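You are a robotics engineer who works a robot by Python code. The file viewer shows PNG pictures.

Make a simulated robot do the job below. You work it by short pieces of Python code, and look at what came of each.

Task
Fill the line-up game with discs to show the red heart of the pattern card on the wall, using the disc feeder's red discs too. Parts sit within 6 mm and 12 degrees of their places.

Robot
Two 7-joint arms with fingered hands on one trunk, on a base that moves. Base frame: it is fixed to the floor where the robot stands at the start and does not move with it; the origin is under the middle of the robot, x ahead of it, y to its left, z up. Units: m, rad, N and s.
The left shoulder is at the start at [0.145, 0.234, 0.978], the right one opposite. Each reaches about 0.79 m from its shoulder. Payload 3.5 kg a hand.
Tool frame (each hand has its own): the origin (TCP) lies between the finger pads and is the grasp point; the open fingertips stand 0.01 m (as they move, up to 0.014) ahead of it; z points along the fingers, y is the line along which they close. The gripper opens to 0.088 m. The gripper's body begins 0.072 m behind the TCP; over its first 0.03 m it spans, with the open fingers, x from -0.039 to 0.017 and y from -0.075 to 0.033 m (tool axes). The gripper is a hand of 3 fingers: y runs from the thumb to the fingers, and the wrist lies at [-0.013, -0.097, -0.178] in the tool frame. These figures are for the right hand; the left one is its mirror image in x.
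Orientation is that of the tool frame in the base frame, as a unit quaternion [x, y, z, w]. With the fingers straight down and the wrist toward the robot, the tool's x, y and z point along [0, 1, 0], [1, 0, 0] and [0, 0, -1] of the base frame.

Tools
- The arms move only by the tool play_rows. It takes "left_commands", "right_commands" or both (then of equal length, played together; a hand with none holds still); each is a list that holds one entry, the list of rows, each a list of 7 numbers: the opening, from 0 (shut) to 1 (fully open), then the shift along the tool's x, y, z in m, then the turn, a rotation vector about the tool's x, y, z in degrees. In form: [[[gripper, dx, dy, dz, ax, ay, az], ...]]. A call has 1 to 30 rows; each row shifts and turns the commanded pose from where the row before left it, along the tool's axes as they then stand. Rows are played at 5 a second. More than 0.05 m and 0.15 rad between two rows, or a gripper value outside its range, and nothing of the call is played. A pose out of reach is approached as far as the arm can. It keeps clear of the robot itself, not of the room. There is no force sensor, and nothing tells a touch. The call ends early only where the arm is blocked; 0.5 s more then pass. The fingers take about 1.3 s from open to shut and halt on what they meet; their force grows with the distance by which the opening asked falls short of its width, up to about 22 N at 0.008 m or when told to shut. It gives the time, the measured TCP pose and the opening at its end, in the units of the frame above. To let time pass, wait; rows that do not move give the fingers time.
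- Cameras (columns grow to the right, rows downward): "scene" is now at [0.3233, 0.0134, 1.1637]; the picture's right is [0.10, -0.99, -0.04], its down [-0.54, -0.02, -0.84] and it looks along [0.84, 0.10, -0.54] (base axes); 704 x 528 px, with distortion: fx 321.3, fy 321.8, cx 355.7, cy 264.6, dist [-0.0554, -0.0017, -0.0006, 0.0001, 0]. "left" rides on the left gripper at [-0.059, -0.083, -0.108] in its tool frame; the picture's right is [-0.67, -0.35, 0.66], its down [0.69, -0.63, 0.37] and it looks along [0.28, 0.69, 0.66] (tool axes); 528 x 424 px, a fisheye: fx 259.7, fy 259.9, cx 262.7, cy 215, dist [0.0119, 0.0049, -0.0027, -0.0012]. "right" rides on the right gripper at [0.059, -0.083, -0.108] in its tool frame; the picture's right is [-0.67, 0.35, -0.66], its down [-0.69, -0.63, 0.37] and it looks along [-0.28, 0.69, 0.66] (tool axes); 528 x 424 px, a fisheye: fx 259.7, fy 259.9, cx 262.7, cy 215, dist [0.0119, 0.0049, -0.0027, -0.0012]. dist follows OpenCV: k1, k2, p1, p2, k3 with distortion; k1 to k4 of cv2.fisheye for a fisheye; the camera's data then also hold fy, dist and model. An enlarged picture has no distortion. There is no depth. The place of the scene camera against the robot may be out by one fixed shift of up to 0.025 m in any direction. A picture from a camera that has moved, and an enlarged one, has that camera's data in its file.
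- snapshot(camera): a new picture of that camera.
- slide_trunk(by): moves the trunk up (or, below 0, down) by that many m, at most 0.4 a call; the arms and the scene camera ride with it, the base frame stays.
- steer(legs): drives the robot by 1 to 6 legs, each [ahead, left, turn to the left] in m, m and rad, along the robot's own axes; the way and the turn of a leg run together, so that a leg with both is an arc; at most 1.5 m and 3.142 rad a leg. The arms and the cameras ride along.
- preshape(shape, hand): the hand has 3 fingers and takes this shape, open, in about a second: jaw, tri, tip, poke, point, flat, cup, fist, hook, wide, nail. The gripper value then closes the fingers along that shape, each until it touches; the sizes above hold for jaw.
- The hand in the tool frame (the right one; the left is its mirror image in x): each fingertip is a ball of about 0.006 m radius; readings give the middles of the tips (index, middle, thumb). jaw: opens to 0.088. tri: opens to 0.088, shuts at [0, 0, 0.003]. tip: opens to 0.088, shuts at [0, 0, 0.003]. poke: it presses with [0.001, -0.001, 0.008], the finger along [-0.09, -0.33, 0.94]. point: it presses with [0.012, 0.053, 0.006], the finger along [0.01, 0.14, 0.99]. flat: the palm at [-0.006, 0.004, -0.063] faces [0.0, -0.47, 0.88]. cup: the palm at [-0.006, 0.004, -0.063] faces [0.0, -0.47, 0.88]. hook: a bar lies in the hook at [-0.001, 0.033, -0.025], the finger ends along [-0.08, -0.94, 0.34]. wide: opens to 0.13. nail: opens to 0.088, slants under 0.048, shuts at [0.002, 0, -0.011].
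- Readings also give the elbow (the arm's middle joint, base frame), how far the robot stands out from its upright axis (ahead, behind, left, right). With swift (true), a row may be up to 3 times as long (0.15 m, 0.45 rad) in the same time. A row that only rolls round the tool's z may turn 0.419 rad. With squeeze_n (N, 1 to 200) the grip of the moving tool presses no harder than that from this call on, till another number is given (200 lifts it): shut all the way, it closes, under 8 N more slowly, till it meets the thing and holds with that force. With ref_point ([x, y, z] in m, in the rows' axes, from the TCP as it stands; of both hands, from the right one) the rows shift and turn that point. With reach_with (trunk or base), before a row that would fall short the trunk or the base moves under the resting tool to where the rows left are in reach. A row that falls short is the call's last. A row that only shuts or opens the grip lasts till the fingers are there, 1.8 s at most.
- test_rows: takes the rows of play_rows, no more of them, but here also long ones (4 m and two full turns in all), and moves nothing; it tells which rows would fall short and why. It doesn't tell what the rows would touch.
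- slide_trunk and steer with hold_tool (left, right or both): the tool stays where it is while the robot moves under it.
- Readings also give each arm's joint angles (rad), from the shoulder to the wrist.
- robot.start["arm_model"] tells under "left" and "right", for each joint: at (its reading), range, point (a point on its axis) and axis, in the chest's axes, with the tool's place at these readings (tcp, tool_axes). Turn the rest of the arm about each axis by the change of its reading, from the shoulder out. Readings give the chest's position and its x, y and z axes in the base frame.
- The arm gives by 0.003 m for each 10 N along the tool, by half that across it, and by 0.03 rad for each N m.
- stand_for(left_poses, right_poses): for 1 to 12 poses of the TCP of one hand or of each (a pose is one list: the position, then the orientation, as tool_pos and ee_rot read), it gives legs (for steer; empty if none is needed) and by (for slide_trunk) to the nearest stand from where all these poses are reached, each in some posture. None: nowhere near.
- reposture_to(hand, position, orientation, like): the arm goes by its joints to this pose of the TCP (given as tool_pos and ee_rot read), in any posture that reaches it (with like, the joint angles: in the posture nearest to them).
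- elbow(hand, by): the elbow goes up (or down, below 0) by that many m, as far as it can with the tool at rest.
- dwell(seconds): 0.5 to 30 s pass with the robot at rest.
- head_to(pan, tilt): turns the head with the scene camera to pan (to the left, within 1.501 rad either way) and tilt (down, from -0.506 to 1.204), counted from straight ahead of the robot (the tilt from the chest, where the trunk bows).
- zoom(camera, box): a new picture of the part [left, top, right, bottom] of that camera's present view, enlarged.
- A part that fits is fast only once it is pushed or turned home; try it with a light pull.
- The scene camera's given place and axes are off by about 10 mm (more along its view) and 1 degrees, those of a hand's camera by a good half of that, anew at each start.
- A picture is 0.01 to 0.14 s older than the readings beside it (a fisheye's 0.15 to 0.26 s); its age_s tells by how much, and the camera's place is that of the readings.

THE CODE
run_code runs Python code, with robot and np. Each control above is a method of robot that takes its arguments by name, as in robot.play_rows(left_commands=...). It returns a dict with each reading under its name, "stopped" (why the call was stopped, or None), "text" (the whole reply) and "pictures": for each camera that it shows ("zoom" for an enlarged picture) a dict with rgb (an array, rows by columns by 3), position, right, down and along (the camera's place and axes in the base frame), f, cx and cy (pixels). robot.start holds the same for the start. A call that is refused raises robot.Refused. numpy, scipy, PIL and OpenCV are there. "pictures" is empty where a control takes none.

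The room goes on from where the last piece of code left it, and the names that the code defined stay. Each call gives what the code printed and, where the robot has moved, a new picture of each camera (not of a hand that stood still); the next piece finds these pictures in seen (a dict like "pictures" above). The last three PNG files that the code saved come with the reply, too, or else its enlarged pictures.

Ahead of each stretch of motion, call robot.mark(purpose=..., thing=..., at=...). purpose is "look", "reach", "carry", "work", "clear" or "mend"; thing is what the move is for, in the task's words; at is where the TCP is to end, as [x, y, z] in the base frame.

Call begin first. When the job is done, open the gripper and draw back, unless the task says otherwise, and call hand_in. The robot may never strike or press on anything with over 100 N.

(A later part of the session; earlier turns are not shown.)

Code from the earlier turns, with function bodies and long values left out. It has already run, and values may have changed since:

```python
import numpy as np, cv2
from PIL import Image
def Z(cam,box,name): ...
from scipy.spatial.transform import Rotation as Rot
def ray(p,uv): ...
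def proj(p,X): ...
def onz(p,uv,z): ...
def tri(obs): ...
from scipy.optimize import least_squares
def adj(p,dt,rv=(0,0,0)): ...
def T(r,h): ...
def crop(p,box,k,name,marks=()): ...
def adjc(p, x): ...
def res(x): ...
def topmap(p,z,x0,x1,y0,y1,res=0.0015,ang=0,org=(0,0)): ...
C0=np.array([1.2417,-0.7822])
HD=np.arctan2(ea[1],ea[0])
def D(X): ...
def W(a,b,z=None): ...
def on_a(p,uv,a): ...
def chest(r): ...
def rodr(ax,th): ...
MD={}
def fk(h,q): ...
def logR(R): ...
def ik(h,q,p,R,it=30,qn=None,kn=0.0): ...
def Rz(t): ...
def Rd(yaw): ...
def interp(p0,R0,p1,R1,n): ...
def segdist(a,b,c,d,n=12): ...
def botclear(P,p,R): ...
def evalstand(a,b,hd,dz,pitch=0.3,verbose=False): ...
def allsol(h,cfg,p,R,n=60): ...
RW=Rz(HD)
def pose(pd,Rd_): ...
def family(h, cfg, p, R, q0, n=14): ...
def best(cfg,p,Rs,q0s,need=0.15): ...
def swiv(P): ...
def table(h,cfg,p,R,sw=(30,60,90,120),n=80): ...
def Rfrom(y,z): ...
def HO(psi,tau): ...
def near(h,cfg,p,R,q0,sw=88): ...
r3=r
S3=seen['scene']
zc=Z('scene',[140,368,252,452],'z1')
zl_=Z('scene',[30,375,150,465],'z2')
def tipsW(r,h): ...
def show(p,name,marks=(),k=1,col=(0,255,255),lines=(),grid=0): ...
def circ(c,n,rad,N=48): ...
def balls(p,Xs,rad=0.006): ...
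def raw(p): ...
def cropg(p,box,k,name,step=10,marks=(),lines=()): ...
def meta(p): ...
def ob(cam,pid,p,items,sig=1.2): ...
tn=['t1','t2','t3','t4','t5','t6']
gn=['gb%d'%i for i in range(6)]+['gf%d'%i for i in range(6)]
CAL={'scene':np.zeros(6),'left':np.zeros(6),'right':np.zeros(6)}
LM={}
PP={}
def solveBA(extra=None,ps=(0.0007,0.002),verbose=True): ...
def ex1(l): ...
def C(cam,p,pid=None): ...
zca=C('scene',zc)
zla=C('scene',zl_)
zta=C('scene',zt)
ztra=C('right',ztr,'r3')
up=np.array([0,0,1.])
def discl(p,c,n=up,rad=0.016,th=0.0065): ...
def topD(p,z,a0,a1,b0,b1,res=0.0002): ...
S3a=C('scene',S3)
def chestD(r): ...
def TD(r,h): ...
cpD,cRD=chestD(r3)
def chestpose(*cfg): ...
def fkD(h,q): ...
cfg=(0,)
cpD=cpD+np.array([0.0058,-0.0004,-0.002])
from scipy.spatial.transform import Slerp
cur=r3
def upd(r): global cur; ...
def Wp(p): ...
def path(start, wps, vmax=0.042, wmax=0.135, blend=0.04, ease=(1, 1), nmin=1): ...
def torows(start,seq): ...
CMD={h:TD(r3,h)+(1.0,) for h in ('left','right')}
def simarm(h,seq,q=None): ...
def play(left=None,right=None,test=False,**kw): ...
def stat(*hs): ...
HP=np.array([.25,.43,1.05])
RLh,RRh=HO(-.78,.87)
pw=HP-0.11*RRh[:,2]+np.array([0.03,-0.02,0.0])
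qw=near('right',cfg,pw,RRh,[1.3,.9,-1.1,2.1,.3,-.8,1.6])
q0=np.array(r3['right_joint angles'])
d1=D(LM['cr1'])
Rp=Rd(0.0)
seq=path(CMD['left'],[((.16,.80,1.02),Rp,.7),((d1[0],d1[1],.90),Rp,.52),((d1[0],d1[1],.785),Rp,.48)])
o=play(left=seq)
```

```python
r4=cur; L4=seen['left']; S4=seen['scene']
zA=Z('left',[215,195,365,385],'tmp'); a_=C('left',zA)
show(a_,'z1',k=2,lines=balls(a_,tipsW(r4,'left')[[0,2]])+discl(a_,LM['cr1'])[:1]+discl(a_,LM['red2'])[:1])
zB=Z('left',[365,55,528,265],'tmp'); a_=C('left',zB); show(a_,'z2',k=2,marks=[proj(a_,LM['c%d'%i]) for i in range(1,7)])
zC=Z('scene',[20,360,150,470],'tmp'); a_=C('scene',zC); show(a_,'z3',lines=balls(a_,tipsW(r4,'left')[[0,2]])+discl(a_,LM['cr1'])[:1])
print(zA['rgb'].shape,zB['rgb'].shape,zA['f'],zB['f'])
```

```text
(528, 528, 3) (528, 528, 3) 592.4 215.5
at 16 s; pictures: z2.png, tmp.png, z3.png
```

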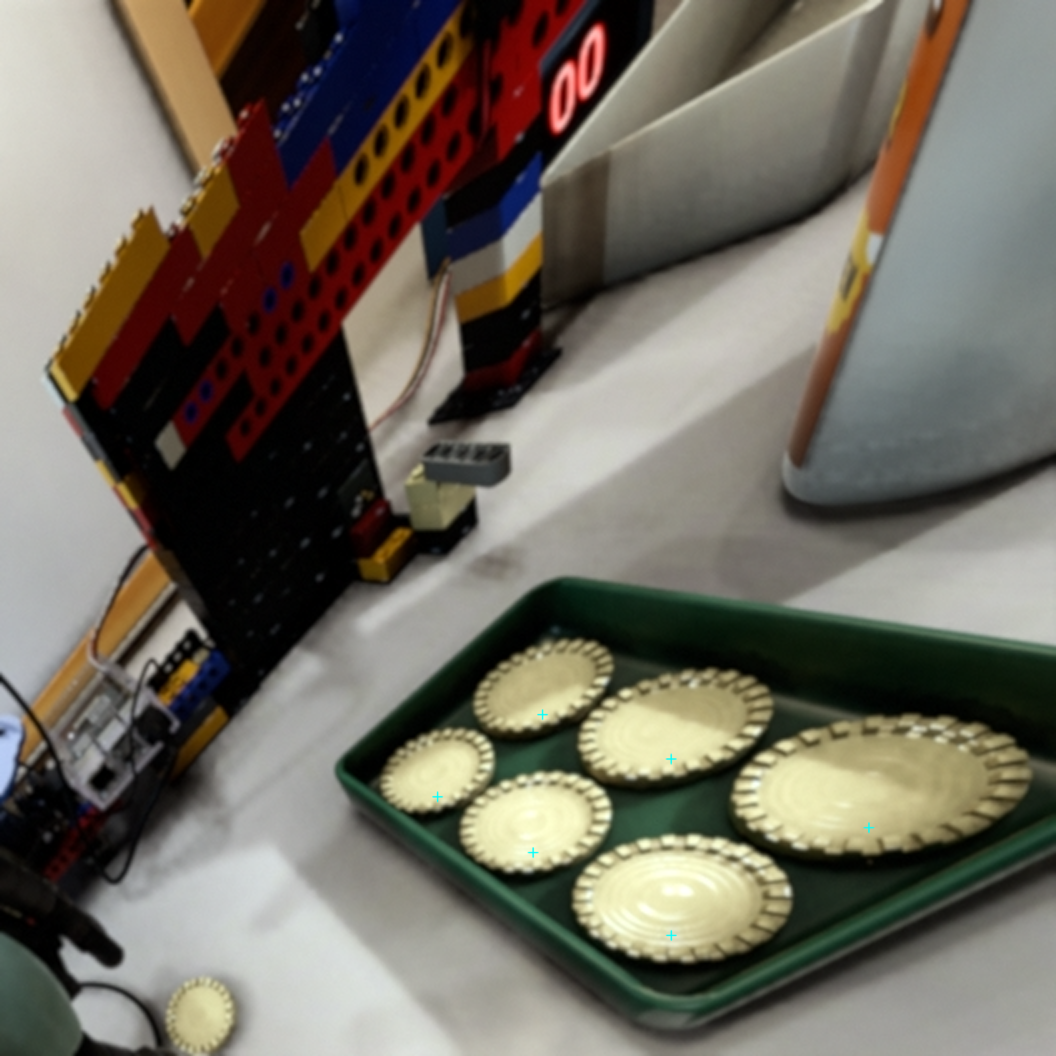

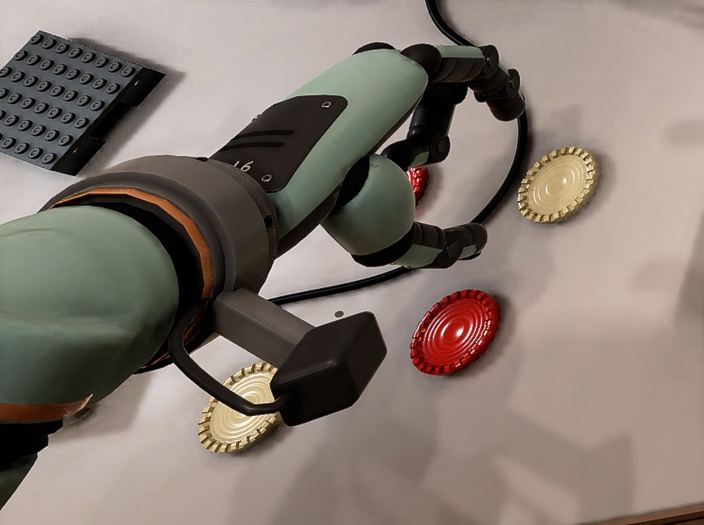

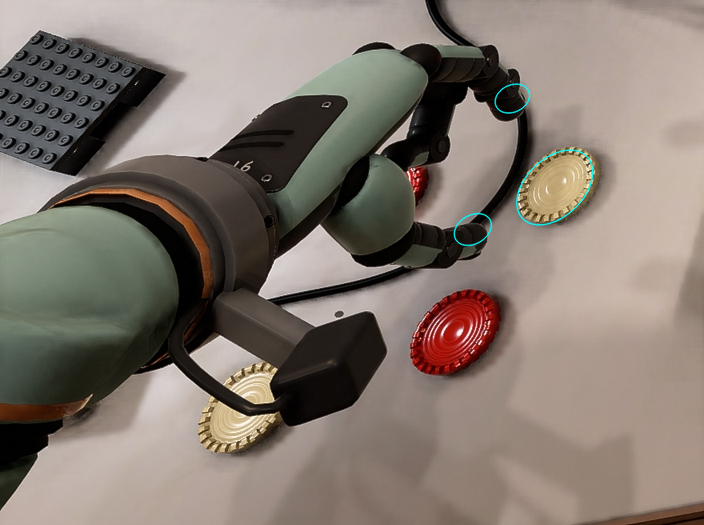

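View /workdir/runs/start0/z1.png

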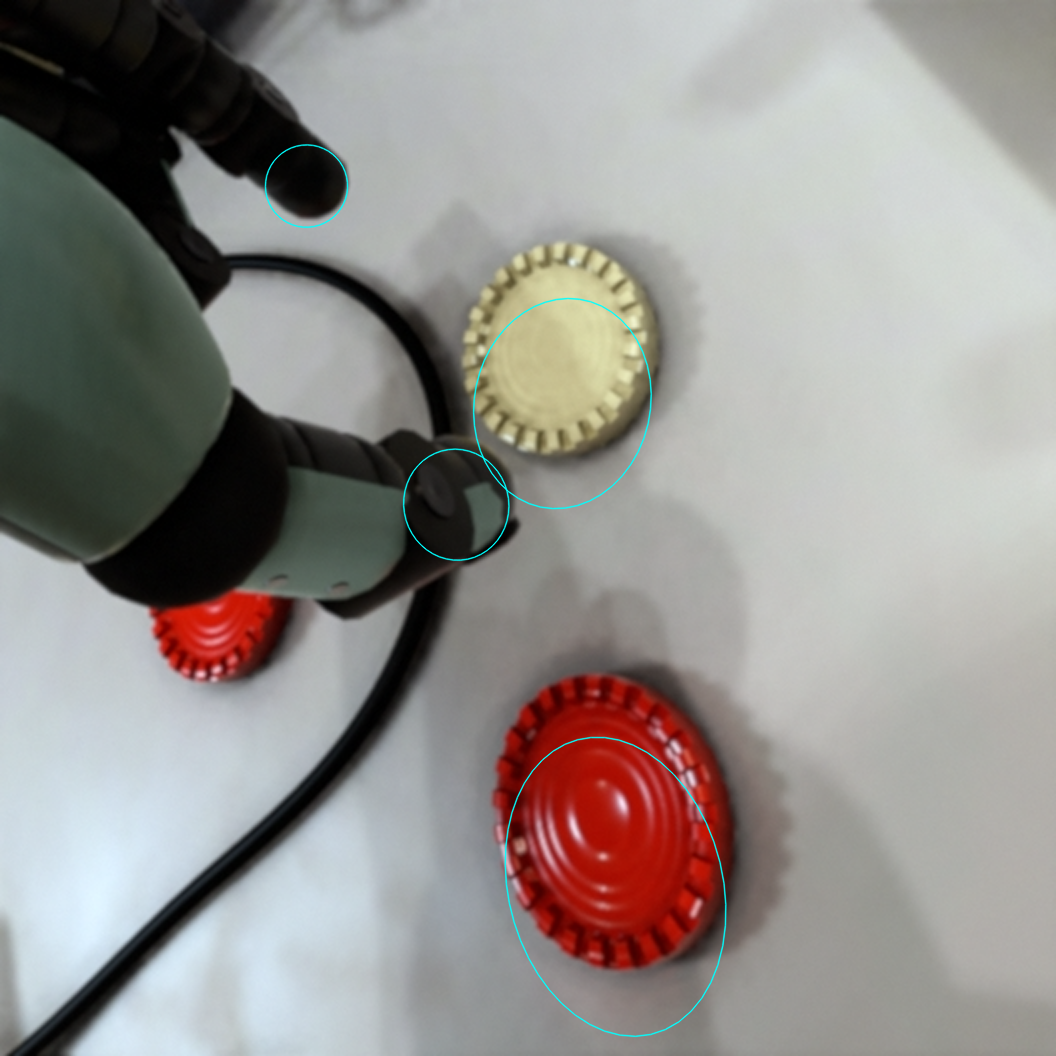

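```python
from scipy.ndimage import map_coordinates,gaussian_filter
RAD,TH=0.016,0.006
def chroma(rgb,col):
    a=rgb.astype(float); R_,G_,B_=a[...,0],a[...,1],a[...,2]; s_=R_+G_+B_+30
    if col=='red': return (R_-np.maximum(G_,B_)*1.6)/s_*2.2
    return (np.minimum(R_*1.05,G_)-B_)/s_*9
def mask_of(p,col,thr=0.5): 
    return gaussian_filter(chroma(p['rgb'],col),0.7)>thr
def hullpts(p,c,n,rad,th,N=96):
    n=np.array(n,float); return np.vstack([proj(p,circ(c+n*th/2,n,rad,N)),proj(p,circ(c-n*th/2,n,rad,N))])
ANG=np.linspace(0,2*np.pi,48,endpoint=False); DIRS=np.stack([np.cos(ANG),np.sin(ANG)],1)
def blob(p,col,seed,thr=0.5,rmax=None):
    m=mask_of(p,col,thr).astype(np.uint8)
    if rmax:
        mm=np.zeros_like(m); cv2.fillConvexPoly(mm,cv2.convexHull(np.round(rmax[0]).astype(np.int32)),1); mm=cv2.dilate(mm,np.ones((2*rmax[1]+1,)*2,np.uint8)); m&=mm
    m=cv2.morphologyEx(m,cv2.MORPH_OPEN,np.ones((2,2),np.uint8))
    n,lab,st,ce=cv2.connectedComponentsWithStats(m)
    if rmax: ids=[i for i in range(1,n) if st[i,4]>40]
    else:
        ids=[i for i in range(1,n) if st[i,4]>200]; ids=[min(ids,key=lambda i:np.linalg.norm(ce[i]-seed))]
    ys,xs=np.nonzero(np.isin(lab,ids)); return np.stack([xs,ys],1).astype(float)
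def fitdisc(p,col,c0,n=up,z=None,rad=None,th=None,thr=0.5,free=''):
    # c0: middle of the disc's body
    pts=blob(p,col,proj(p,c0),thr); hs=(pts@DIRS.T).max(0)+0.5
    def un(x):
        return np.array([x[0],x[1],x[2] if z is None else z]),(x[3] if 'r' in free else rad or RAD),(x[4] if 't' in free else th or TH)
    def f(x):
        c,r_,t_=un(x); return (hullpts(p,c,n,r_,t_)@DIRS.T).max(0)-hs
    so=least_squares(f,list(c0)+[RAD,TH],x_scale=1e-3,loss='soft_l1'); c,r_,t_=un(so.x)
    return c,r_,t_,np.sqrt((so.fun**2).mean())
zAa=C('left',zA)
for n,col in (('cr1','cream'),('red2','red')):
    c,r_,t_,e=fitdisc(zAa,col,LM[n]+np.array([.006,.004,-.003]),free='t'); print(n,D(c),r_,t_,e)
for n,col in (('cr1','cream'),('red2','red'),('red1','red'),('cr2','cream')):
    c,r_,t_,e=fitdisc(zla,col,LM[n]-np.array([0,0,.003]),z=0.737,free='rt'); print('scene',n,D(c),r_,t_,e)
Image.fromarray(np.hstack([np.clip(chroma(zA['rgb'],'cream')*200,0,255),np.clip(chroma(zA['rgb'],'red')*200,0,255)]).astype(np.uint8)).save('z1.png')
Image.fromarray(np.hstack([np.clip(chroma(zl_['rgb'],'cream')*200,0,255),np.clip(chroma(zc['rgb'],'cream')*200,0,255)]).astype(np.uint8)).save('z2.png')
```

```text
cr1 [0.1296 0.8228 0.7422] 0.016 0.005694414343831134 0.564291499191581
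red2 [0.0744 0.8505 0.7409] 0.016 0.004769984544289467 1.0269253945797339
scene cr1 [0.1245 0.8285 0.737 ] 0.016154149133506084 0.00663118210691015 0.518850024002977
scene red2 [0.0685 0.8558 0.737 ] 0.016012171223527875 0.00558443527119003 0.7125616133218695
scene red1 [0.1335 0.9071 0.737 ] 0.015915932768909888 0.00544304448414687 0.863050663477499
scene cr2 [0.0521 0.9333 0.737 ] 0.016090746076690463 0.006858923026768928 0.4816972305147583
at 16 s; pictures: z1.png, z2.png
```

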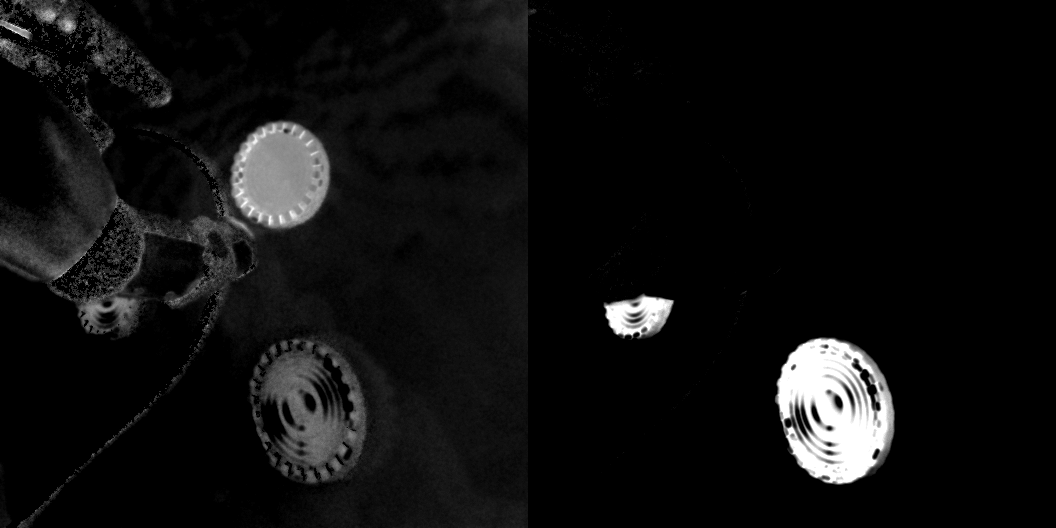

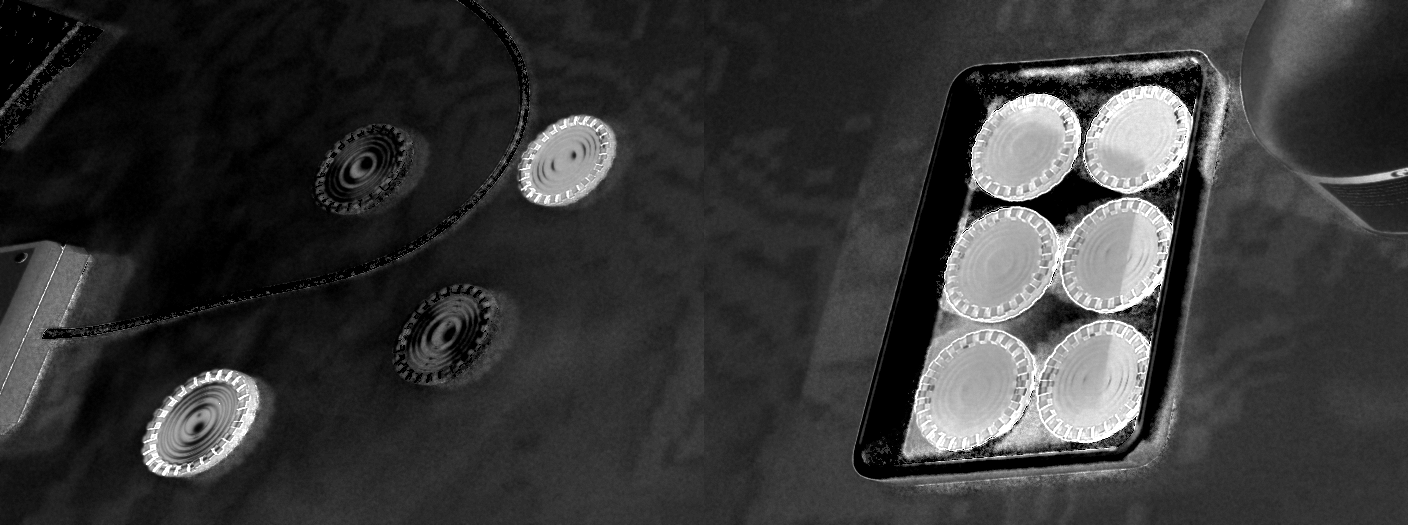

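```python
def virt(pa,col,c0,**k):
    c,_,_,e=fitdisc(pa,col,c0,**k); return proj(pa,c+np.array([0,0,.0023]))
ob('scene','s3',zc,[('c5',(269,389)),('c6',(392,381))][:0],2)
ob('scene','s3',zl_,[(n,virt(zla,col,LM[n]-np.array([0,0,.003]))) for n,col in (('cr1','cream'),('red2','red'),('red1','red'),('cr2','cream'))],1.2)
ob('left','l4',zA,[(n,virt(zAa,col,LM[n]+np.array([.006,.004,-.003]))) for n,col in (('cr1','cream'),('red2','red'))],1.0)
ob('left','l4',zB,[(n,(np.array(uv)-.5)/2) for n,uv in [('c1',(436,769)),('c2',(541,686)),('c3',(533,820)),('c4',(671,725)),('c5',(673,896)),('c6',(869,783))]],1.0)
ob('left','l4',L4,[('cr2',(242.5,411))],1.0)
ob('left',None,zA,zip(tipsW(r4,'left')[[0,2]],[(153,89),(229.5,248.5)]),4)
PP['l4']=np.zeros(6)
def ex1(l):
    o=[(l[n][2]-l['red7'][2])/0.0005 for n in ['cr9','cr1','cr2','red2']]
    o+=[(l[n][2]-l['t1'][2])/0.0003 for n in tn[1:]+['c1','c2','c3','c4','c5','c6']]
    o+=[(l[n][2]-l['gb0'][2])/0.0003 for n in gn[1:]]
    for a,b in [('c1','c2'),('c3','c4'),('c5','c6'),('c1','c3'),('c3','c5'),('c2','c4'),('c4','c6'),('t1','t2'),('t2','t3'),('t4','t5'),('t5','t6'),('t1','t4'),('t2','t5'),('t3','t6')]:
        o.append((np.linalg.norm(l[a]-l[b])-0.036)/0.0005)
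    return o
CAL0={k:v.copy() for k,v in CAL.items()}; LM0={k:v.copy() for k,v in LM.items()}
for ps in [(0.0007,0.002),(0.003,0.006)]:
    so=solveBA(ex1,ps=ps); print('cost',so.cost)
    for n in ['cr1','red2','cr2','c1','c6','red7','t1','gb0','gb5']: print(n,D(LM[n]))
    a_=C('left',zA); print('fit in left frame',D(fitdisc(a_,'cream',LM['cr1']+np.array([.006,.004,-.003]))[0]),D(fitdisc(a_,'red',LM['red2']+np.array([.006,.004,-.003]))[0]))
```

```text
scene s3 7 rms 0.71 max 1.39
left l3 7 rms 1.33 max 4.23
right r3 7 rms 0.62 max 1.23
scene s3 6 rms 0.36 max 0.65
left l3 4 rms 0.37 max 0.58
scene s3 6 rms 0.35 max 0.79
right r3 6 rms 0.24 max 0.51
scene s3 12 rms 0.55 max 1.36
right r3 12 rms 0.57 max 1.27
scene s3 3 rms 0.69 max 1.32
scene s3 3 rms 0.48 max 0.82
right None 3 rms 0.57 max 1.04
left None 3 rms 0.36 max 0.52
scene s3 3 rms 0.54 max 0.70
left l4 2 rms 0.39 max 0.61
left l4 6 rms 0.35 max 0.74
left l4 1 rms 1.72 max 2.34
left None 2 rms 0.37 max 0.52
scene [ 0.002  -0.0124  0.008   0.006  -0.0035  0.0106]
left [ 0.0025 -0.0002 -0.0054  0.005   0.0083  0.    ]
right [-0.0019  0.0024 -0.0054 -0.0128  0.0058  0.0072]
l3 [ 0.0001 -0.0007 -0.0002  0.0013  0.0008 -0.0013]
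l4 [ 0.0001  0.0008 -0.     -0.0012 -0.0003  0.0011]
r3 [ 0.0001 -0.0004 -0.0003 -0.      0.0007  0.0004]
cost 46.913879083219754
cr1 [0.1289 0.8236 0.7439]
red2 [0.0733 0.8505 0.744 ]
cr2 [0.0581 0.9265 0.7439]
c1 [0.137  0.6992 0.7492]
c6 [0.0626 0.6673 0.7492]
red7 [0.2855 0.3207 0.744 ]
t1 [0.2754 0.2019 0.7491]
gb0 [0.3983 0.267  0.9244]
gb5 [0.3981 0.0843 0.9244]
fit in left frame [0.1298 0.8232 0.7415] [0.0748 0.8518 0.7385]
scene s3 7 rms 0.64 max 1.25
left l3 7 rms 1.24 max 3.81
right r3 7 rms 0.57 max 1.16
scene s3 6 rms 0.40 max 0.87
left l3 4 rms 0.22 max 0.43
scene s3 6 rms 0.25 max 0.52
right r3 6 rms 0.18 max 0.34
scene s3 12 rms 0.54 max 1.24
right r3 12 rms 0.56 max 1.19
scene s3 3 rms 0.63 max 1.09
scene s3 3 rms 0.28 max 0.43
right None 3 rms 0.26 max 0.46
left None 3 rms 0.38 max 0.61
scene s3 3 rms 0.47 max 0.69
left l4 2 rms 0.31 max 0.56
left l4 6 rms 0.37 max 0.66
left l4 1 rms 1.34 max 1.88
left None 2 rms 0.31 max 0.40
scene [ 0.0032 -0.0139  0.0069  0.0019 -0.0051  0.0093]
left [ 0.0032 -0.0009 -0.0043 -0.001   0.0043  0.0048]
right [-0.0021  0.0034 -0.0035 -0.0109  0.0048  0.0041]
l3 [ 0.0003 -0.0041 -0.0008  0.0009  0.0027  0.0002]
l4 [ 0.001   0.0042  0.     -0.0027 -0.0016  0.0007]
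r3 [ 0.0004 -0.0019 -0.0019 -0.0034  0.0027  0.0012]
cost 37.9790185406164
cr1 [0.1277 0.8272 0.7397]
red2 [0.0716 0.8544 0.7397]
cr2 [0.0562 0.9314 0.7396]
c1 [0.1359 0.7016 0.7449]
c6 [0.0613 0.6695 0.7449]
red7 [0.2862 0.3202 0.7397]
t1 [0.276  0.2005 0.7449]
gb0 [0.3996 0.2665 0.9218]
gb5 [0.3997 0.0828 0.9218]
fit in left frame [0.1302 0.824  0.7409] [0.0751 0.8524 0.7383]
at 16 s; pictures: none, as the robot has not moved
```

```python
robot.mark(purpose="reach", thing="cream disc", at=Wp((.1295,.824,0.744)))
seq=path(CMD['left'],[((.1292,.8242,.756),Rp,.48)],vmax=0.02)
o=play(left=seq); r5=cur
zA2=Z('left',[215,195,345,325],'tmp'); a_=C('left',zA2)
c,r_,t_,e=fitdisc(a_,'cream',W(.13,.8235,.740),free='t'); print(D(c),t_,e)
show(a_,'z1',k=2,lines=balls(a_,tipsW(cur,'left')[[0,2]])+discl(a_,c+np.array([0,0,.003]),th=.006))
zC2=Z('scene',[60,370,150,440],'z2')
```

```text
left t=17.2 tcp [0.1298 0.8236 0.7566] err mm [ 0.6 -0.6  0.6] rot mrad [0. 0. 0.] open 0.0418 
    q [0.564, 1.543, -1.494, 2.016, -0.024, -0.682, 2.115] elbow [-0.082  0.958  1.172] tips [[0.0003, 0.0275, 0.0025], [0.0078, -0.0028, -0.0389], [-0.0001, -0.0265, 0.0019]]
[0.1295 0.822  0.7402] 0.006101432205075275 1.644878419143025
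at 17 s; pictures: scene, left, tmp.png, z1.png, z2.png
```

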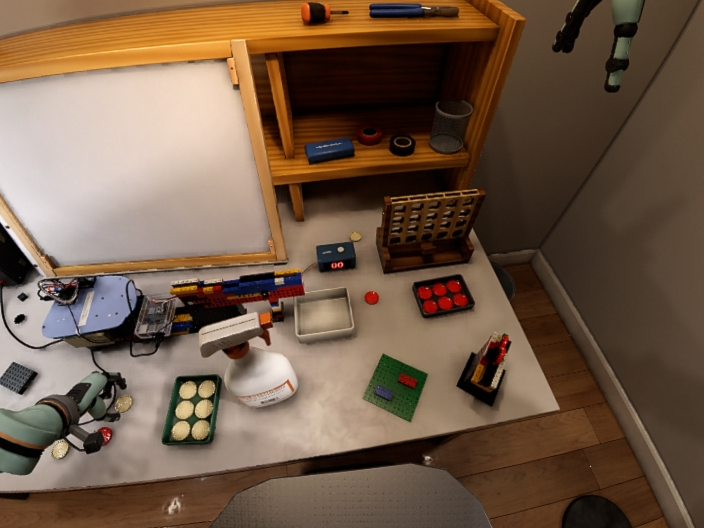

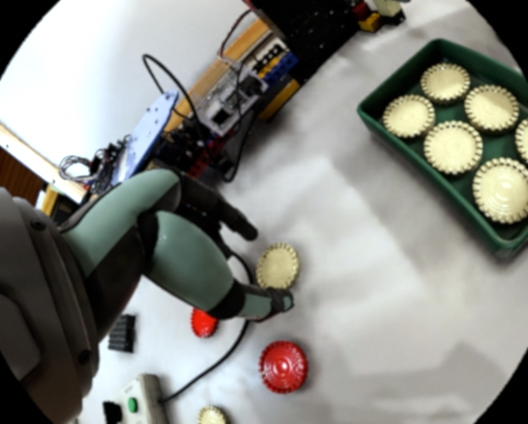

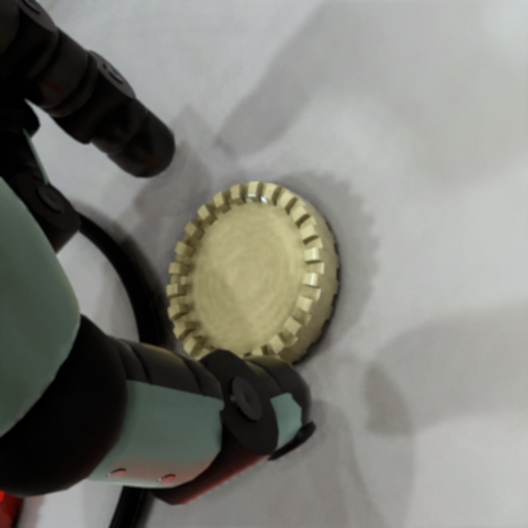

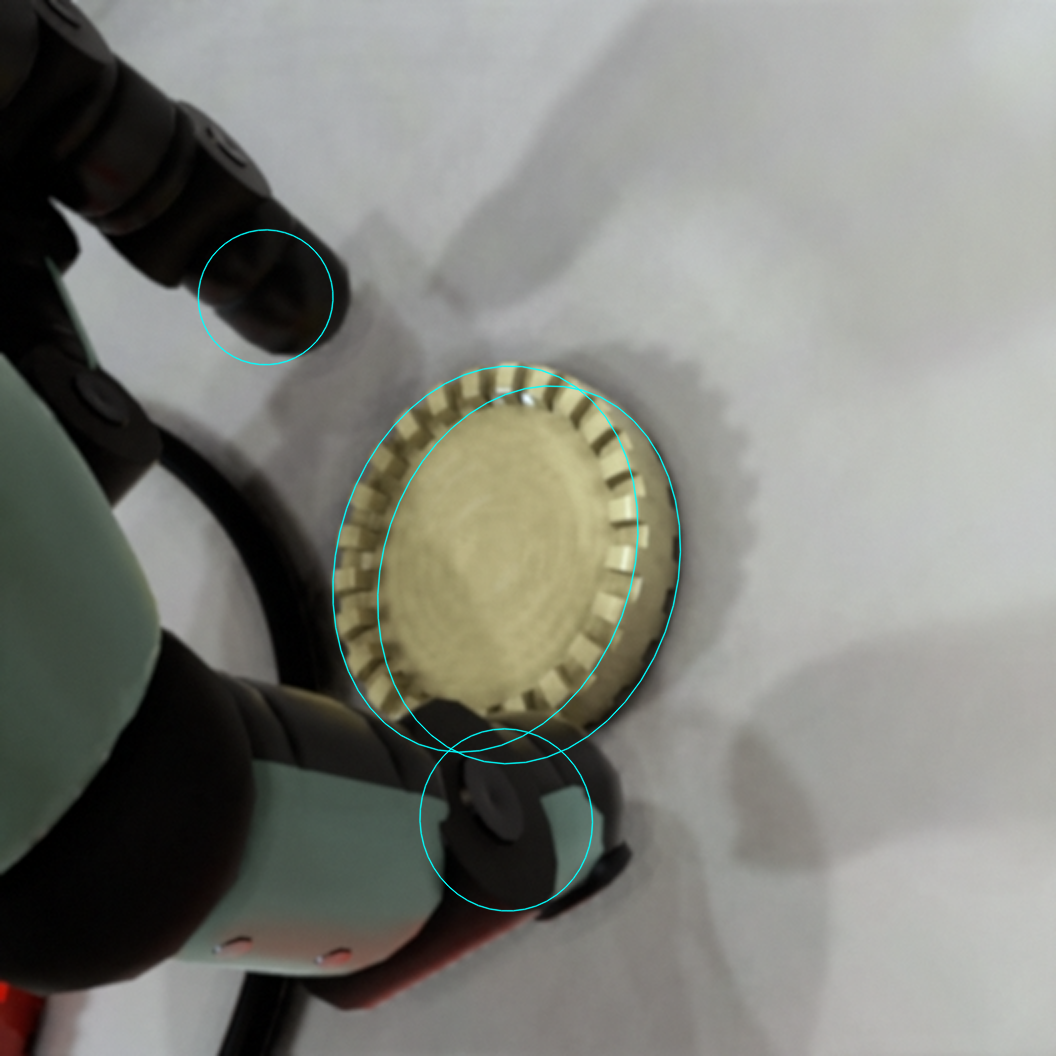

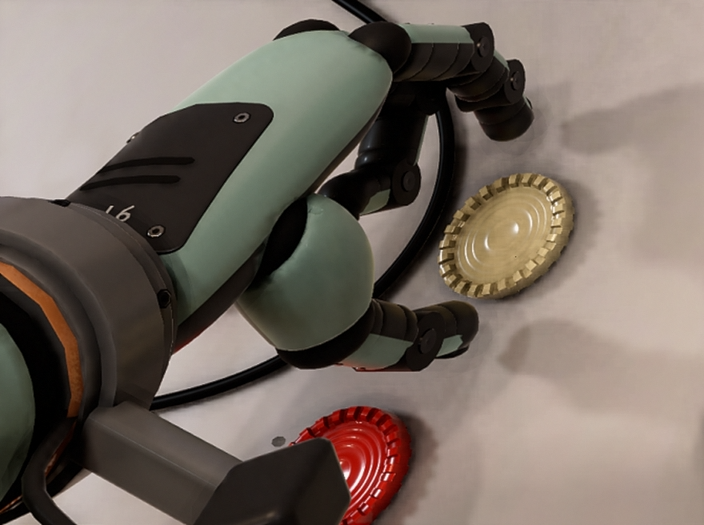

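```python
seq=path(CMD['left'],[((.1288,.8236,.7440),Rp,.48)],vmax=0.008)
o=play(left=seq)
o=play(left=[(CMD['left'][0],Rp,0.0)],squeeze_n=5)
zA3=Z('left',[215,195,345,325],'z1'); zC3=Z('scene',[60,370,150,440],'z2')
```

```text
left t=18.2 tcp [0.1295 0.823  0.7499] err mm [ 0.7 -0.6  5.9] rot mrad [ 3. -1.  0.] open 0.0418 
    q [0.55, 1.517, -1.487, 1.99, -0.038, -0.681, 2.121] elbow [-0.079  0.958  1.167] tips [[0.0003, 0.0275, 0.0025], [0.0078, -0.0028, -0.0389], [0.0001, -0.0273, 0.0018]]
left t=18.5 tcp [0.1298 0.8228 0.7499] err mm [ 1.  -0.8  5.9] rot mrad [ 1. -2.  0.] open 0.0416 
    q [0.55, 1.518, -1.487, 1.99, -0.038, -0.681, 2.121] elbow [-0.079  0.958  1.167] tips [[0.0, 0.0257, 0.0029], [0.0078, -0.0028, -0.0389], [0.0001, -0.0273, 0.0018]]
at 19 s; pictures: scene, left, z1.png, z2.png
```

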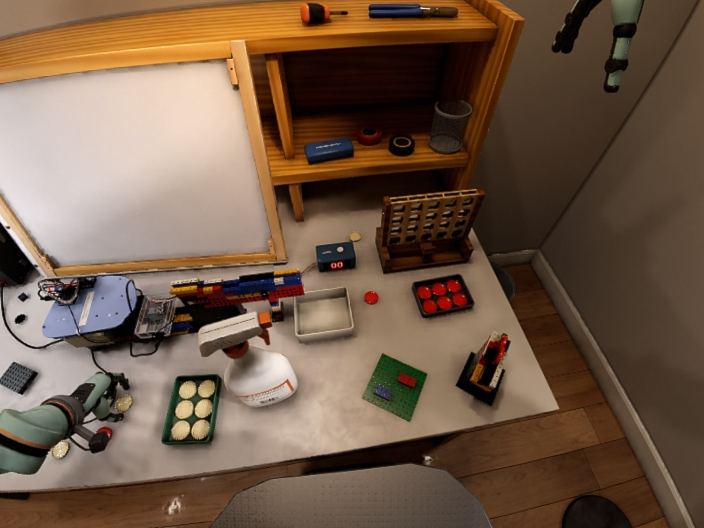

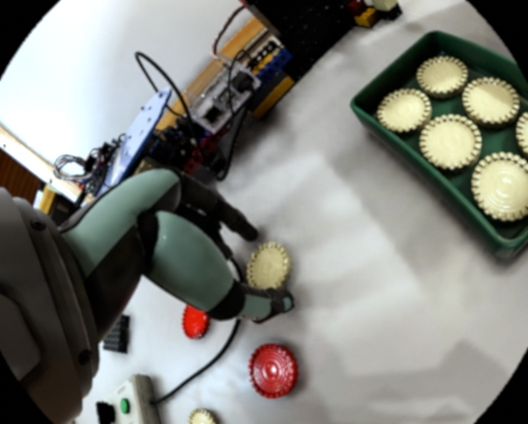

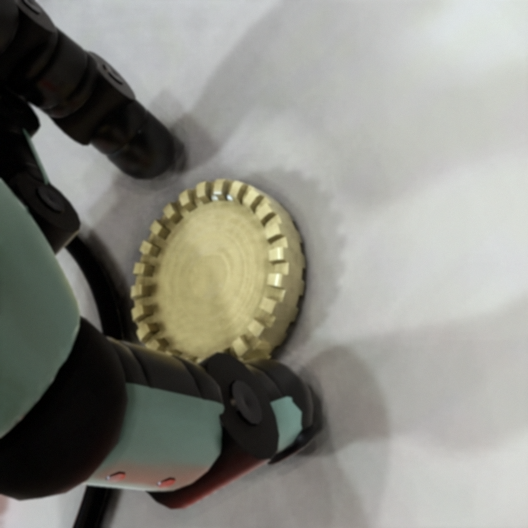

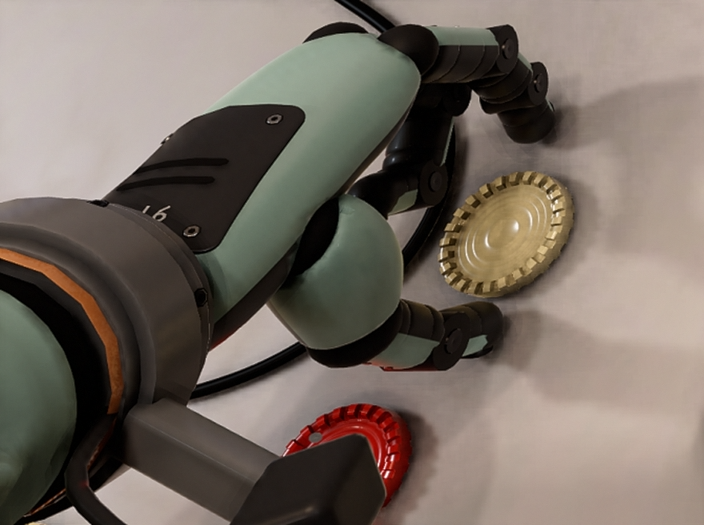

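```python
p=CMD['left'][0].copy(); p[2]=0.7492
o=play(left=[(p,Rp,0.0)]*5,squeeze_n=5)
zA3=Z('left',[215,195,345,325],'z1'); zC3=Z('scene',[60,370,150,440],'z2')
```

```text
left t=20.0 tcp [0.1287 0.8223 0.7512] err mm [-0.1 -1.3  2. ] rot mrad [0. 0. 0.] open 0.0261 
    q [0.55, 1.525, -1.487, 2.0, -0.033, -0.684, 2.119] elbow [-0.08   0.959  1.166] tips [[0.0004, 0.0191, 0.0031], [0.0067, -0.0034, -0.0439], [0.0001, -0.0214, 0.0032]]
at 20 s; pictures: scene, left, z1.png, z2.png
```

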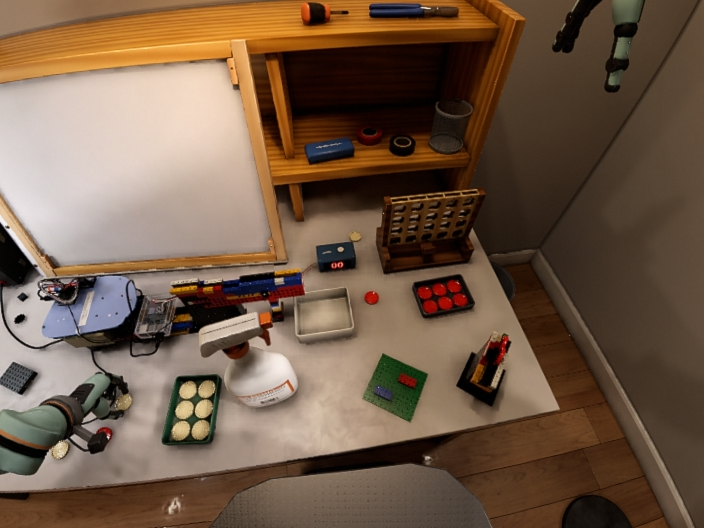

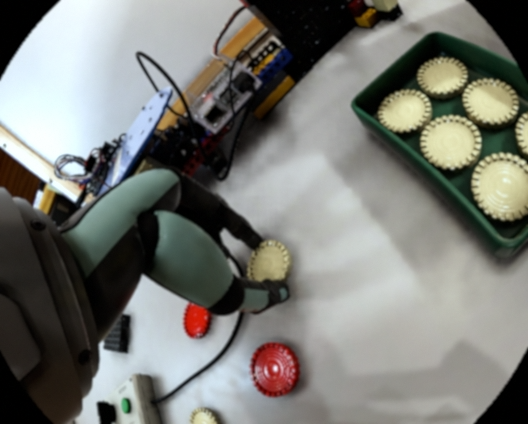

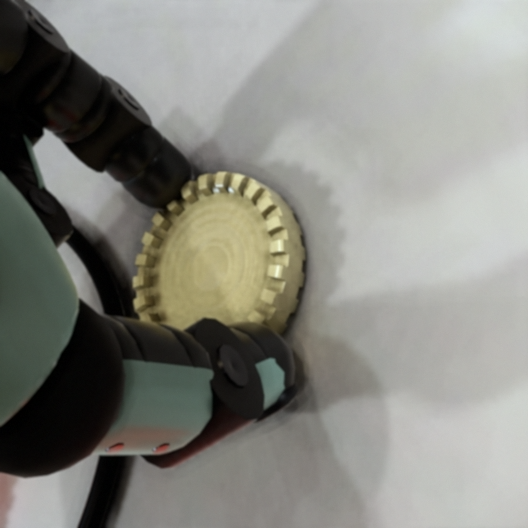

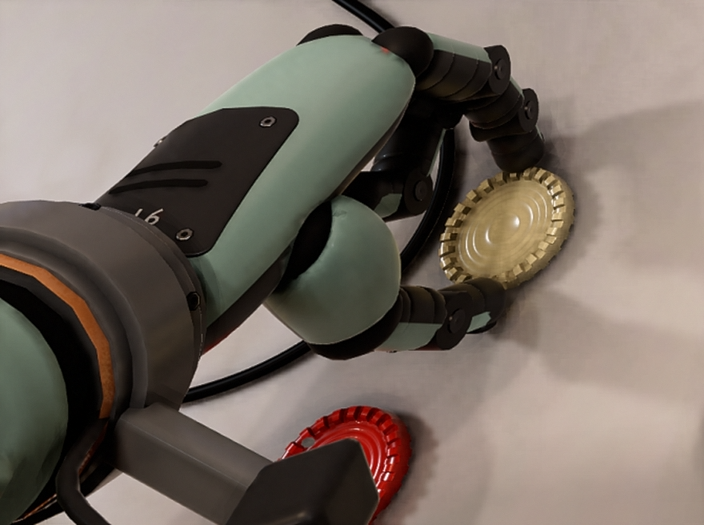

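```python
robot.mark(purpose="carry", thing="cream disc", at=Wp(HP))
p=CMD['left'][0].copy()
seq=[(p+np.array([0,0,dz]),Rp,0.0) for dz in (.004,.012,.022,.034,.044,.05)]
o=play(left=seq)
zA4=Z('left',[215,195,345,325],'z1'); zC4=Z('scene',[40,365,140,440],'z2')
```

```text
left t=21.6 tcp [0.1297 0.8232 0.8002] err mm [ 0.9 -0.4  1. ] rot mrad [-2. -1.  2.] open 0.0216 
    q [0.607, 1.667, -1.477, 2.14, 0.087, -0.677, 2.037] elbow [-0.09   0.964  1.208] tips [[-0.0016, 0.0152, 0.0029], [0.0064, -0.0028, -0.0483], [0.0002, -0.0181, 0.0023]]
at 22 s; pictures: scene, left, z1.png, z2.png
```

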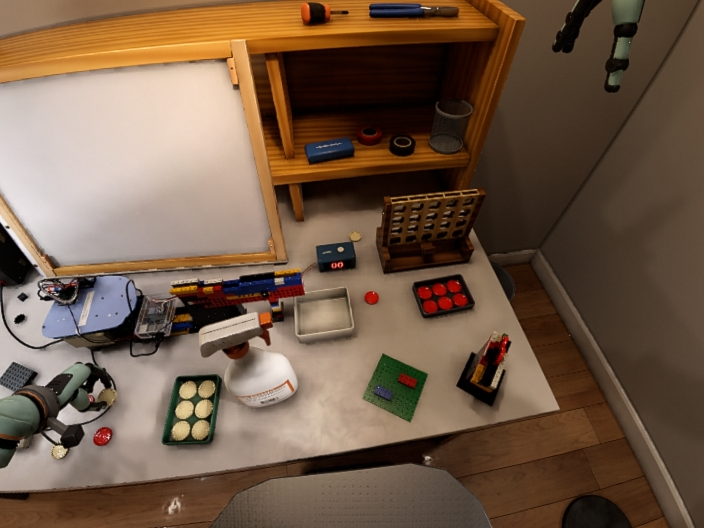

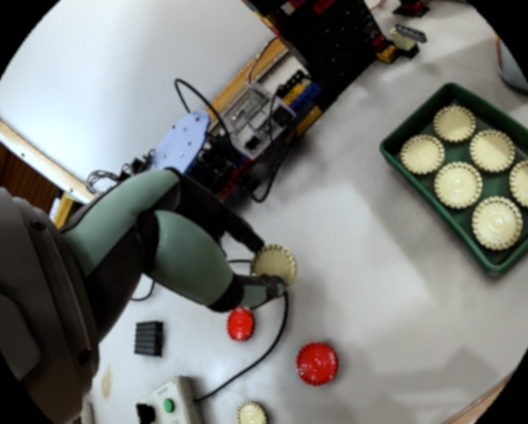

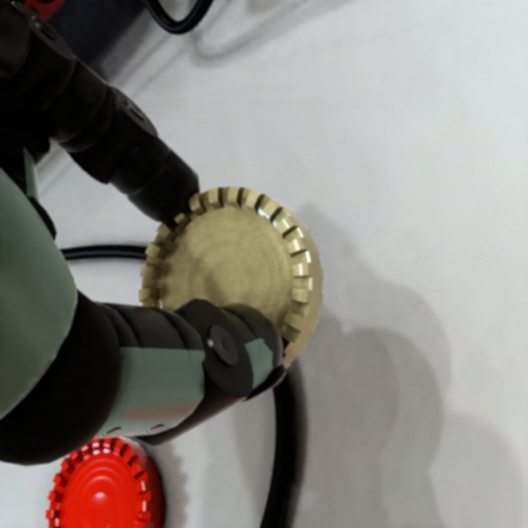

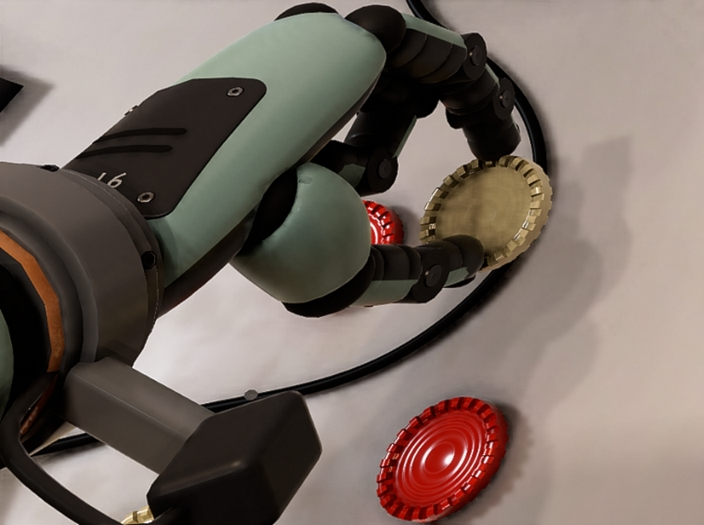

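```python
def support_obs(p,col,c0,n0,thr=0.5,grow=25):
    pts=blob(p,col,None,thr,rmax=(hullpts(p,c0,n0,RAD,TH),grow)); return pts
def fitpose(views,c0,n0,prior=None):
    # views: (picture, support values, usable directions)
    n0=np.array(n0,float); u=np.cross(n0,[1,.1,.2]); u/=np.linalg.norm(u); v=np.cross(n0,u)
    def un(x):
        n=n0+x[3]*u+x[4]*v; return x[:3],n/np.linalg.norm(n)
    def f(x):
        c,n=un(x); return np.concatenate([((hullpts(p,c,n,RAD,TH)@DIRS.T).max(0)-hs)[ok] for p,hs,ok in views]+[x[3:5]/0.5])
    so=least_squares(f,list(c0)+[0,0],x_scale=[1e-3]*3+[.05]*2,loss='soft_l1'); c,n=un(so.x)
    return c,n,np.sqrt((so.fun**2).mean())
def handpts(p,pts):
    pts=np.array(pts,float); return pts
def fitedge(views,c0,n0):
    # views: (picture, hand-picked points on the outline)
    n0=np.array(n0,float); u=np.cross(n0,[1,.1,.2]); u/=np.linalg.norm(u); v=np.cross(n0,u)
    A=np.linspace(0,2*np.pi,360,endpoint=False); DD=np.stack([np.cos(A),np.sin(A)],1)
    def un(x):
        n=n0+x[3]*u+x[4]*v; return x[:3],n/np.linalg.norm(n)
    def f(x):
        c,n=un(x); o=[]
        for p,pts in views:
            h=(hullpts(p,c,n,RAD,TH,200)@DD.T).max(0); o.append((np.array(pts)@DD.T-h).max(1))
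        return np.concatenate(o+[x[3:5]/0.5])
    so=least_squares(f,list(c0)+[0,0],x_scale=[1e-3]*3+[.05]*2,loss='soft_l1'); c,n=un(so.x)
    return c,n,np.sqrt((so.fun**2).mean())
def intool(r,h,c,n=None):
    p,R=T(r,h); return (R.T@(c-p),) + (() if n is None else (R.T@n,))
a_=C('left',zA4); s_=C('scene',zC4)
eA=[(139,290),(140,270),(146,248),(160,224),(197,194),(215,187),(240,187),(265,194),(290,212),(310,236),(321,262),(323,290),(318,320),(303,350),(289,368)]
eS=[(419,232),(424,210),(437,189),(455,172),(475,160),(515,156),(535,163),(548,178),(552,198),(547,222),(533,243),(512,260),(490,269)]
pl,Rl=T(cur,'left')
for nm,vw in (('left',[(a_,eA)]),('scene',[(s_,eS)])):
    c,n,e=fitedge(vw,pl+Rl@[0,0,.008],up); print(nm,intool(cur,'left',c,n),e)
    show(vw[0][0],'z1' if nm=='left' else 'z2',k=2,lines=discl(vw[0][0],c+n*.003,n,th=.006)+balls(vw[0][0],tipsW(cur,'left')[[0,2]]))
c,n,e=fitedge([(C('left',zA3),[(133,290),(136,262),(147,233),(160,211),(200,177),(222,172),(248,177),(276,193),(296,218),(305,250),(305,280),(297,310),(284,333)])],pl+Rl@[0,0,.058],up); print('on desk',D(c),n,e)
o=robot.dwell(seconds=0.5) if False else None
```

```text
left (array([ 0.0013, -0.0013,  0.0113]), array([-0.0418, -0.1442, -0.9887])) 0.8425267088663135
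scene (array([0.0111, 0.0015, 0.0229]), array([-0.0976, -0.1336, -0.9862])) 0.4943106999176313
on desk [0.1302 0.8231 0.7412] [0.0234 0.0352 0.9991] 0.49656634361580576
at 22 s; pictures: z1.png, z2.png
```

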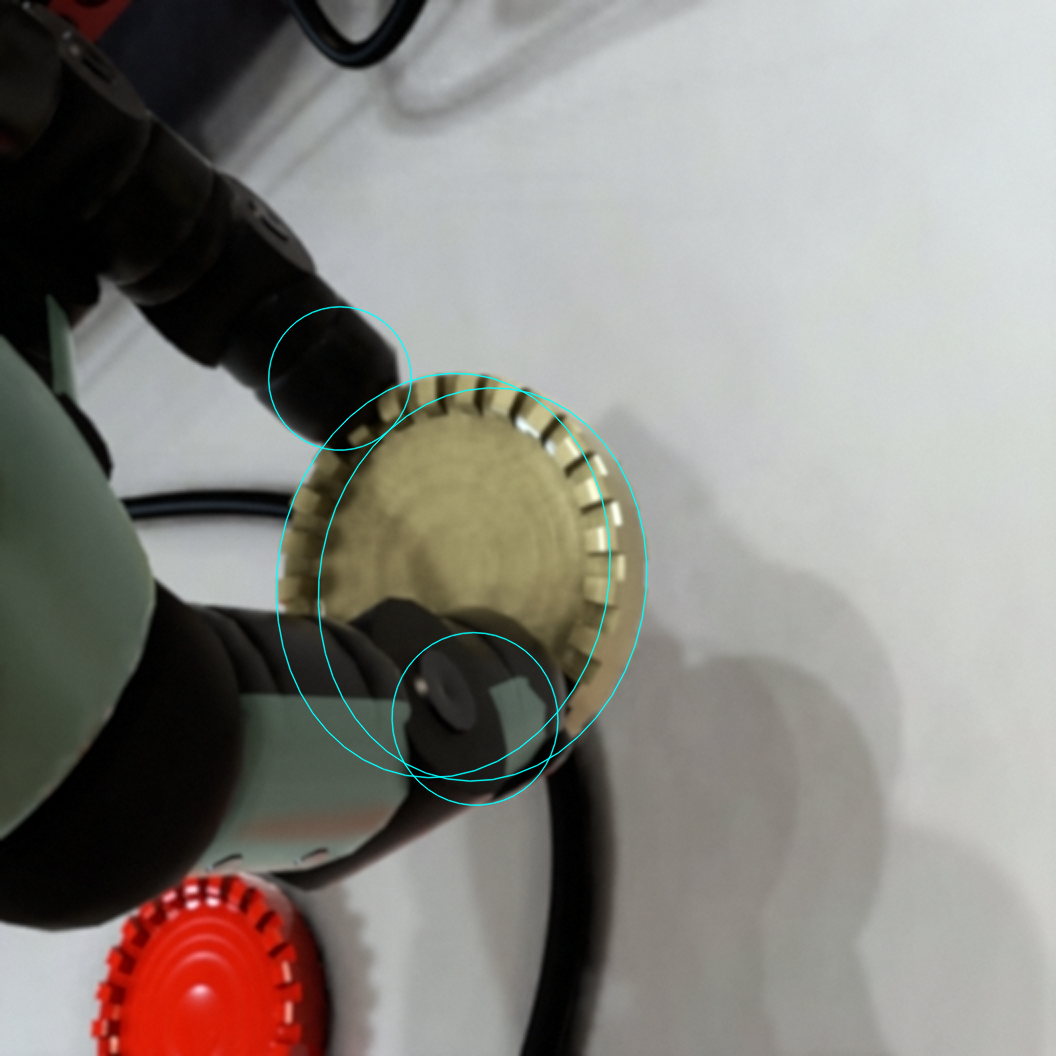

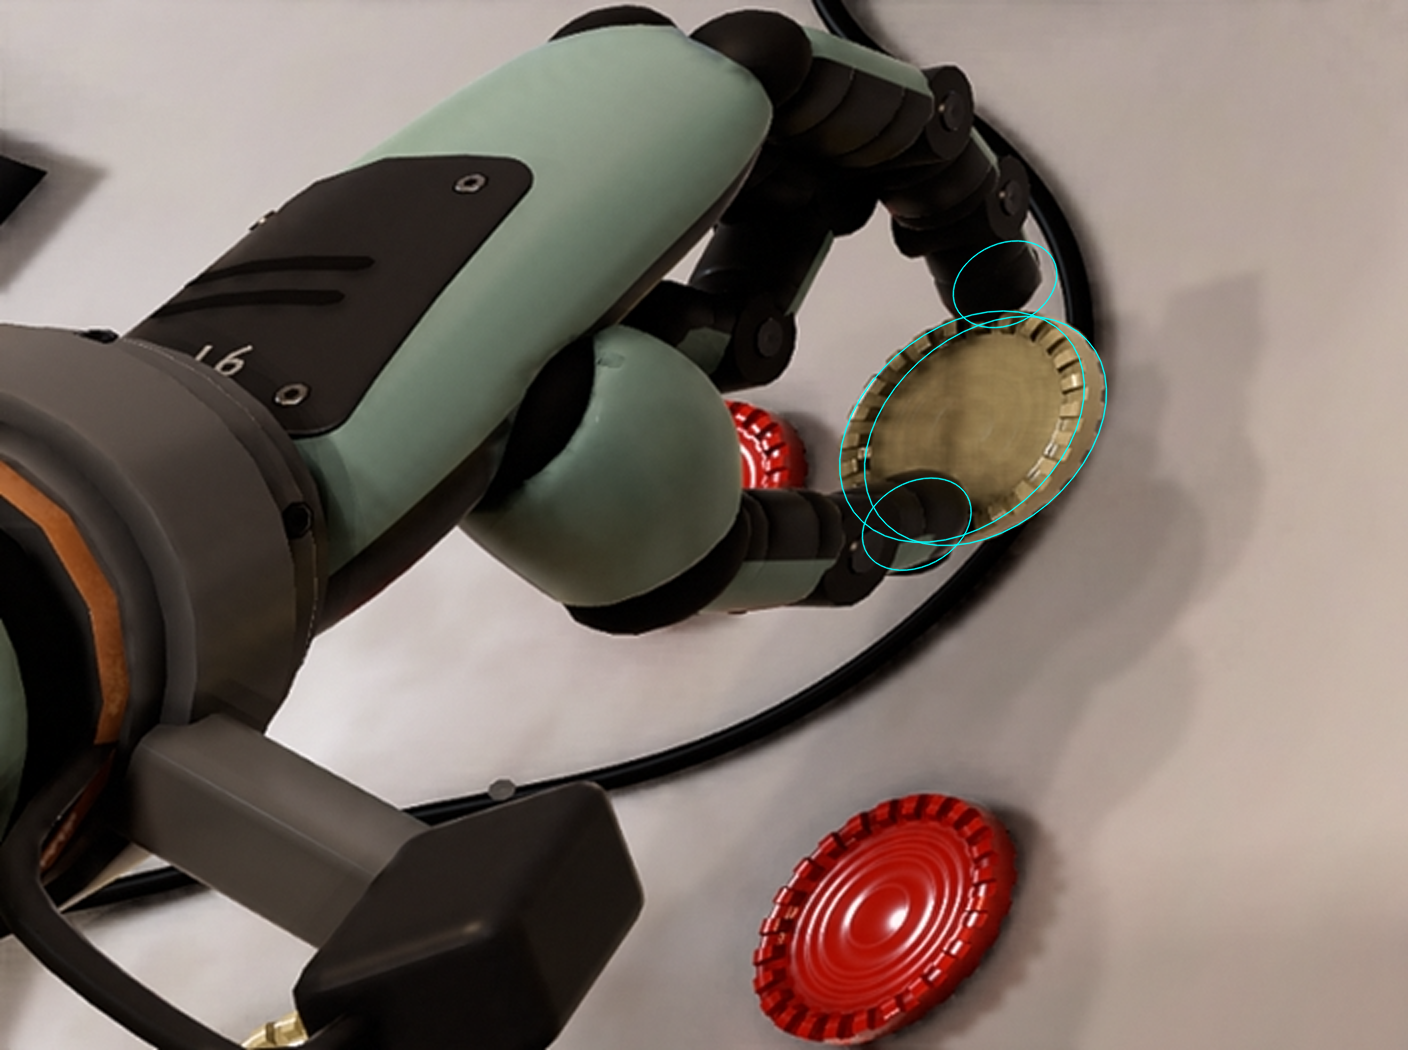

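```python
def toolcam(p,r,h):
    t,R=T(r,h); q=dict(p); q['position']=R.T@(p['position']-t)
    for k in ('right','down','along'): q[k]=R.T@p[k]
    return q
def sideview(pt,x,y0=-.07,y1=.07,z0=-.07,z1=.03,res=0.00015):
    ys=np.arange(y0,y1,res); zs=np.arange(z0,z1,res); Y,Zz=np.meshgrid(ys,zs)
    uv=proj(pt,np.stack([np.full(Y.size,x),Y.ravel(),Zz.ravel()],1)).astype(np.float32)
    a=cv2.remap(pt['rgb'],uv[:,0].reshape(Y.shape),uv[:,1].reshape(Y.shape),cv2.INTER_CUBIC)
    a=(255*(a/255.)**0.6).astype(np.uint8)
    for y in np.arange(y0,y1,0.01): cv2.line(a,(int((y-y0)/res),0),(int((y-y0)/res),a.shape[0]),(0,0,255) if abs(y)<1e-6 else (150,150,255),1)
    for z in np.arange(z0,z1,0.01): cv2.line(a,(0,int((z-z0)/res)),(a.shape[1],int((z-z0)/res)),(0,0,255) if abs(z)<1e-6 else (150,150,255),1)
    return a
pt=toolcam(C('left',zA2),r5,'left')
def onx(p,uv,x):
    o,d=ray(p,uv); return o+d*(x-o[0])/d[0]
for n,uv,x in [('DIP cap',(113,73),-.0065),('PIP cap',(35,12),-.007),('thumb cap',(246,398),-.007),('nail end',(315,427),-.003),('index end',(165,167),0)]: print(n,onx(pt,uv,x))
ps_=toolcam(C('scene',zC2),r5,'left')
for n,a,b in [('DIP',(113,73),(517,77)),('thumb cap',(246,398),(427,343)),('thumb nail',(315,427),(470,345)),('disc',(246,279),(505,234))]: print(n,tri([(pt,a),(ps_,b)]))
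Image.fromarray(sideview(ps_,0.0)).save('z1.png')
zR=Z('scene',[70,368,130,413],'z2')
```

```text
DIP cap [-0.0065  0.0373 -0.0045]
PIP cap [-0.007   0.0438 -0.0212]
thumb cap [-0.007  -0.0315 -0.0105]
nail end [-0.003  -0.0301  0.0109]
index end [0.     0.0256 0.0099]
DIP (array([-0.0077,  0.0334, -0.0085]), [0.0009, 0.0009])
thumb cap (array([-0.0143, -0.039 , -0.0247]), [0.0008, 0.0008])
thumb nail (array([-0.0071, -0.034 ,  0.0019]), [0.0004, 0.0004])
disc (array([-0.0037, -0.0039,  0.0097]), [0.0007, 0.0007])
at 22 s; pictures: z1.png, z2.png
```

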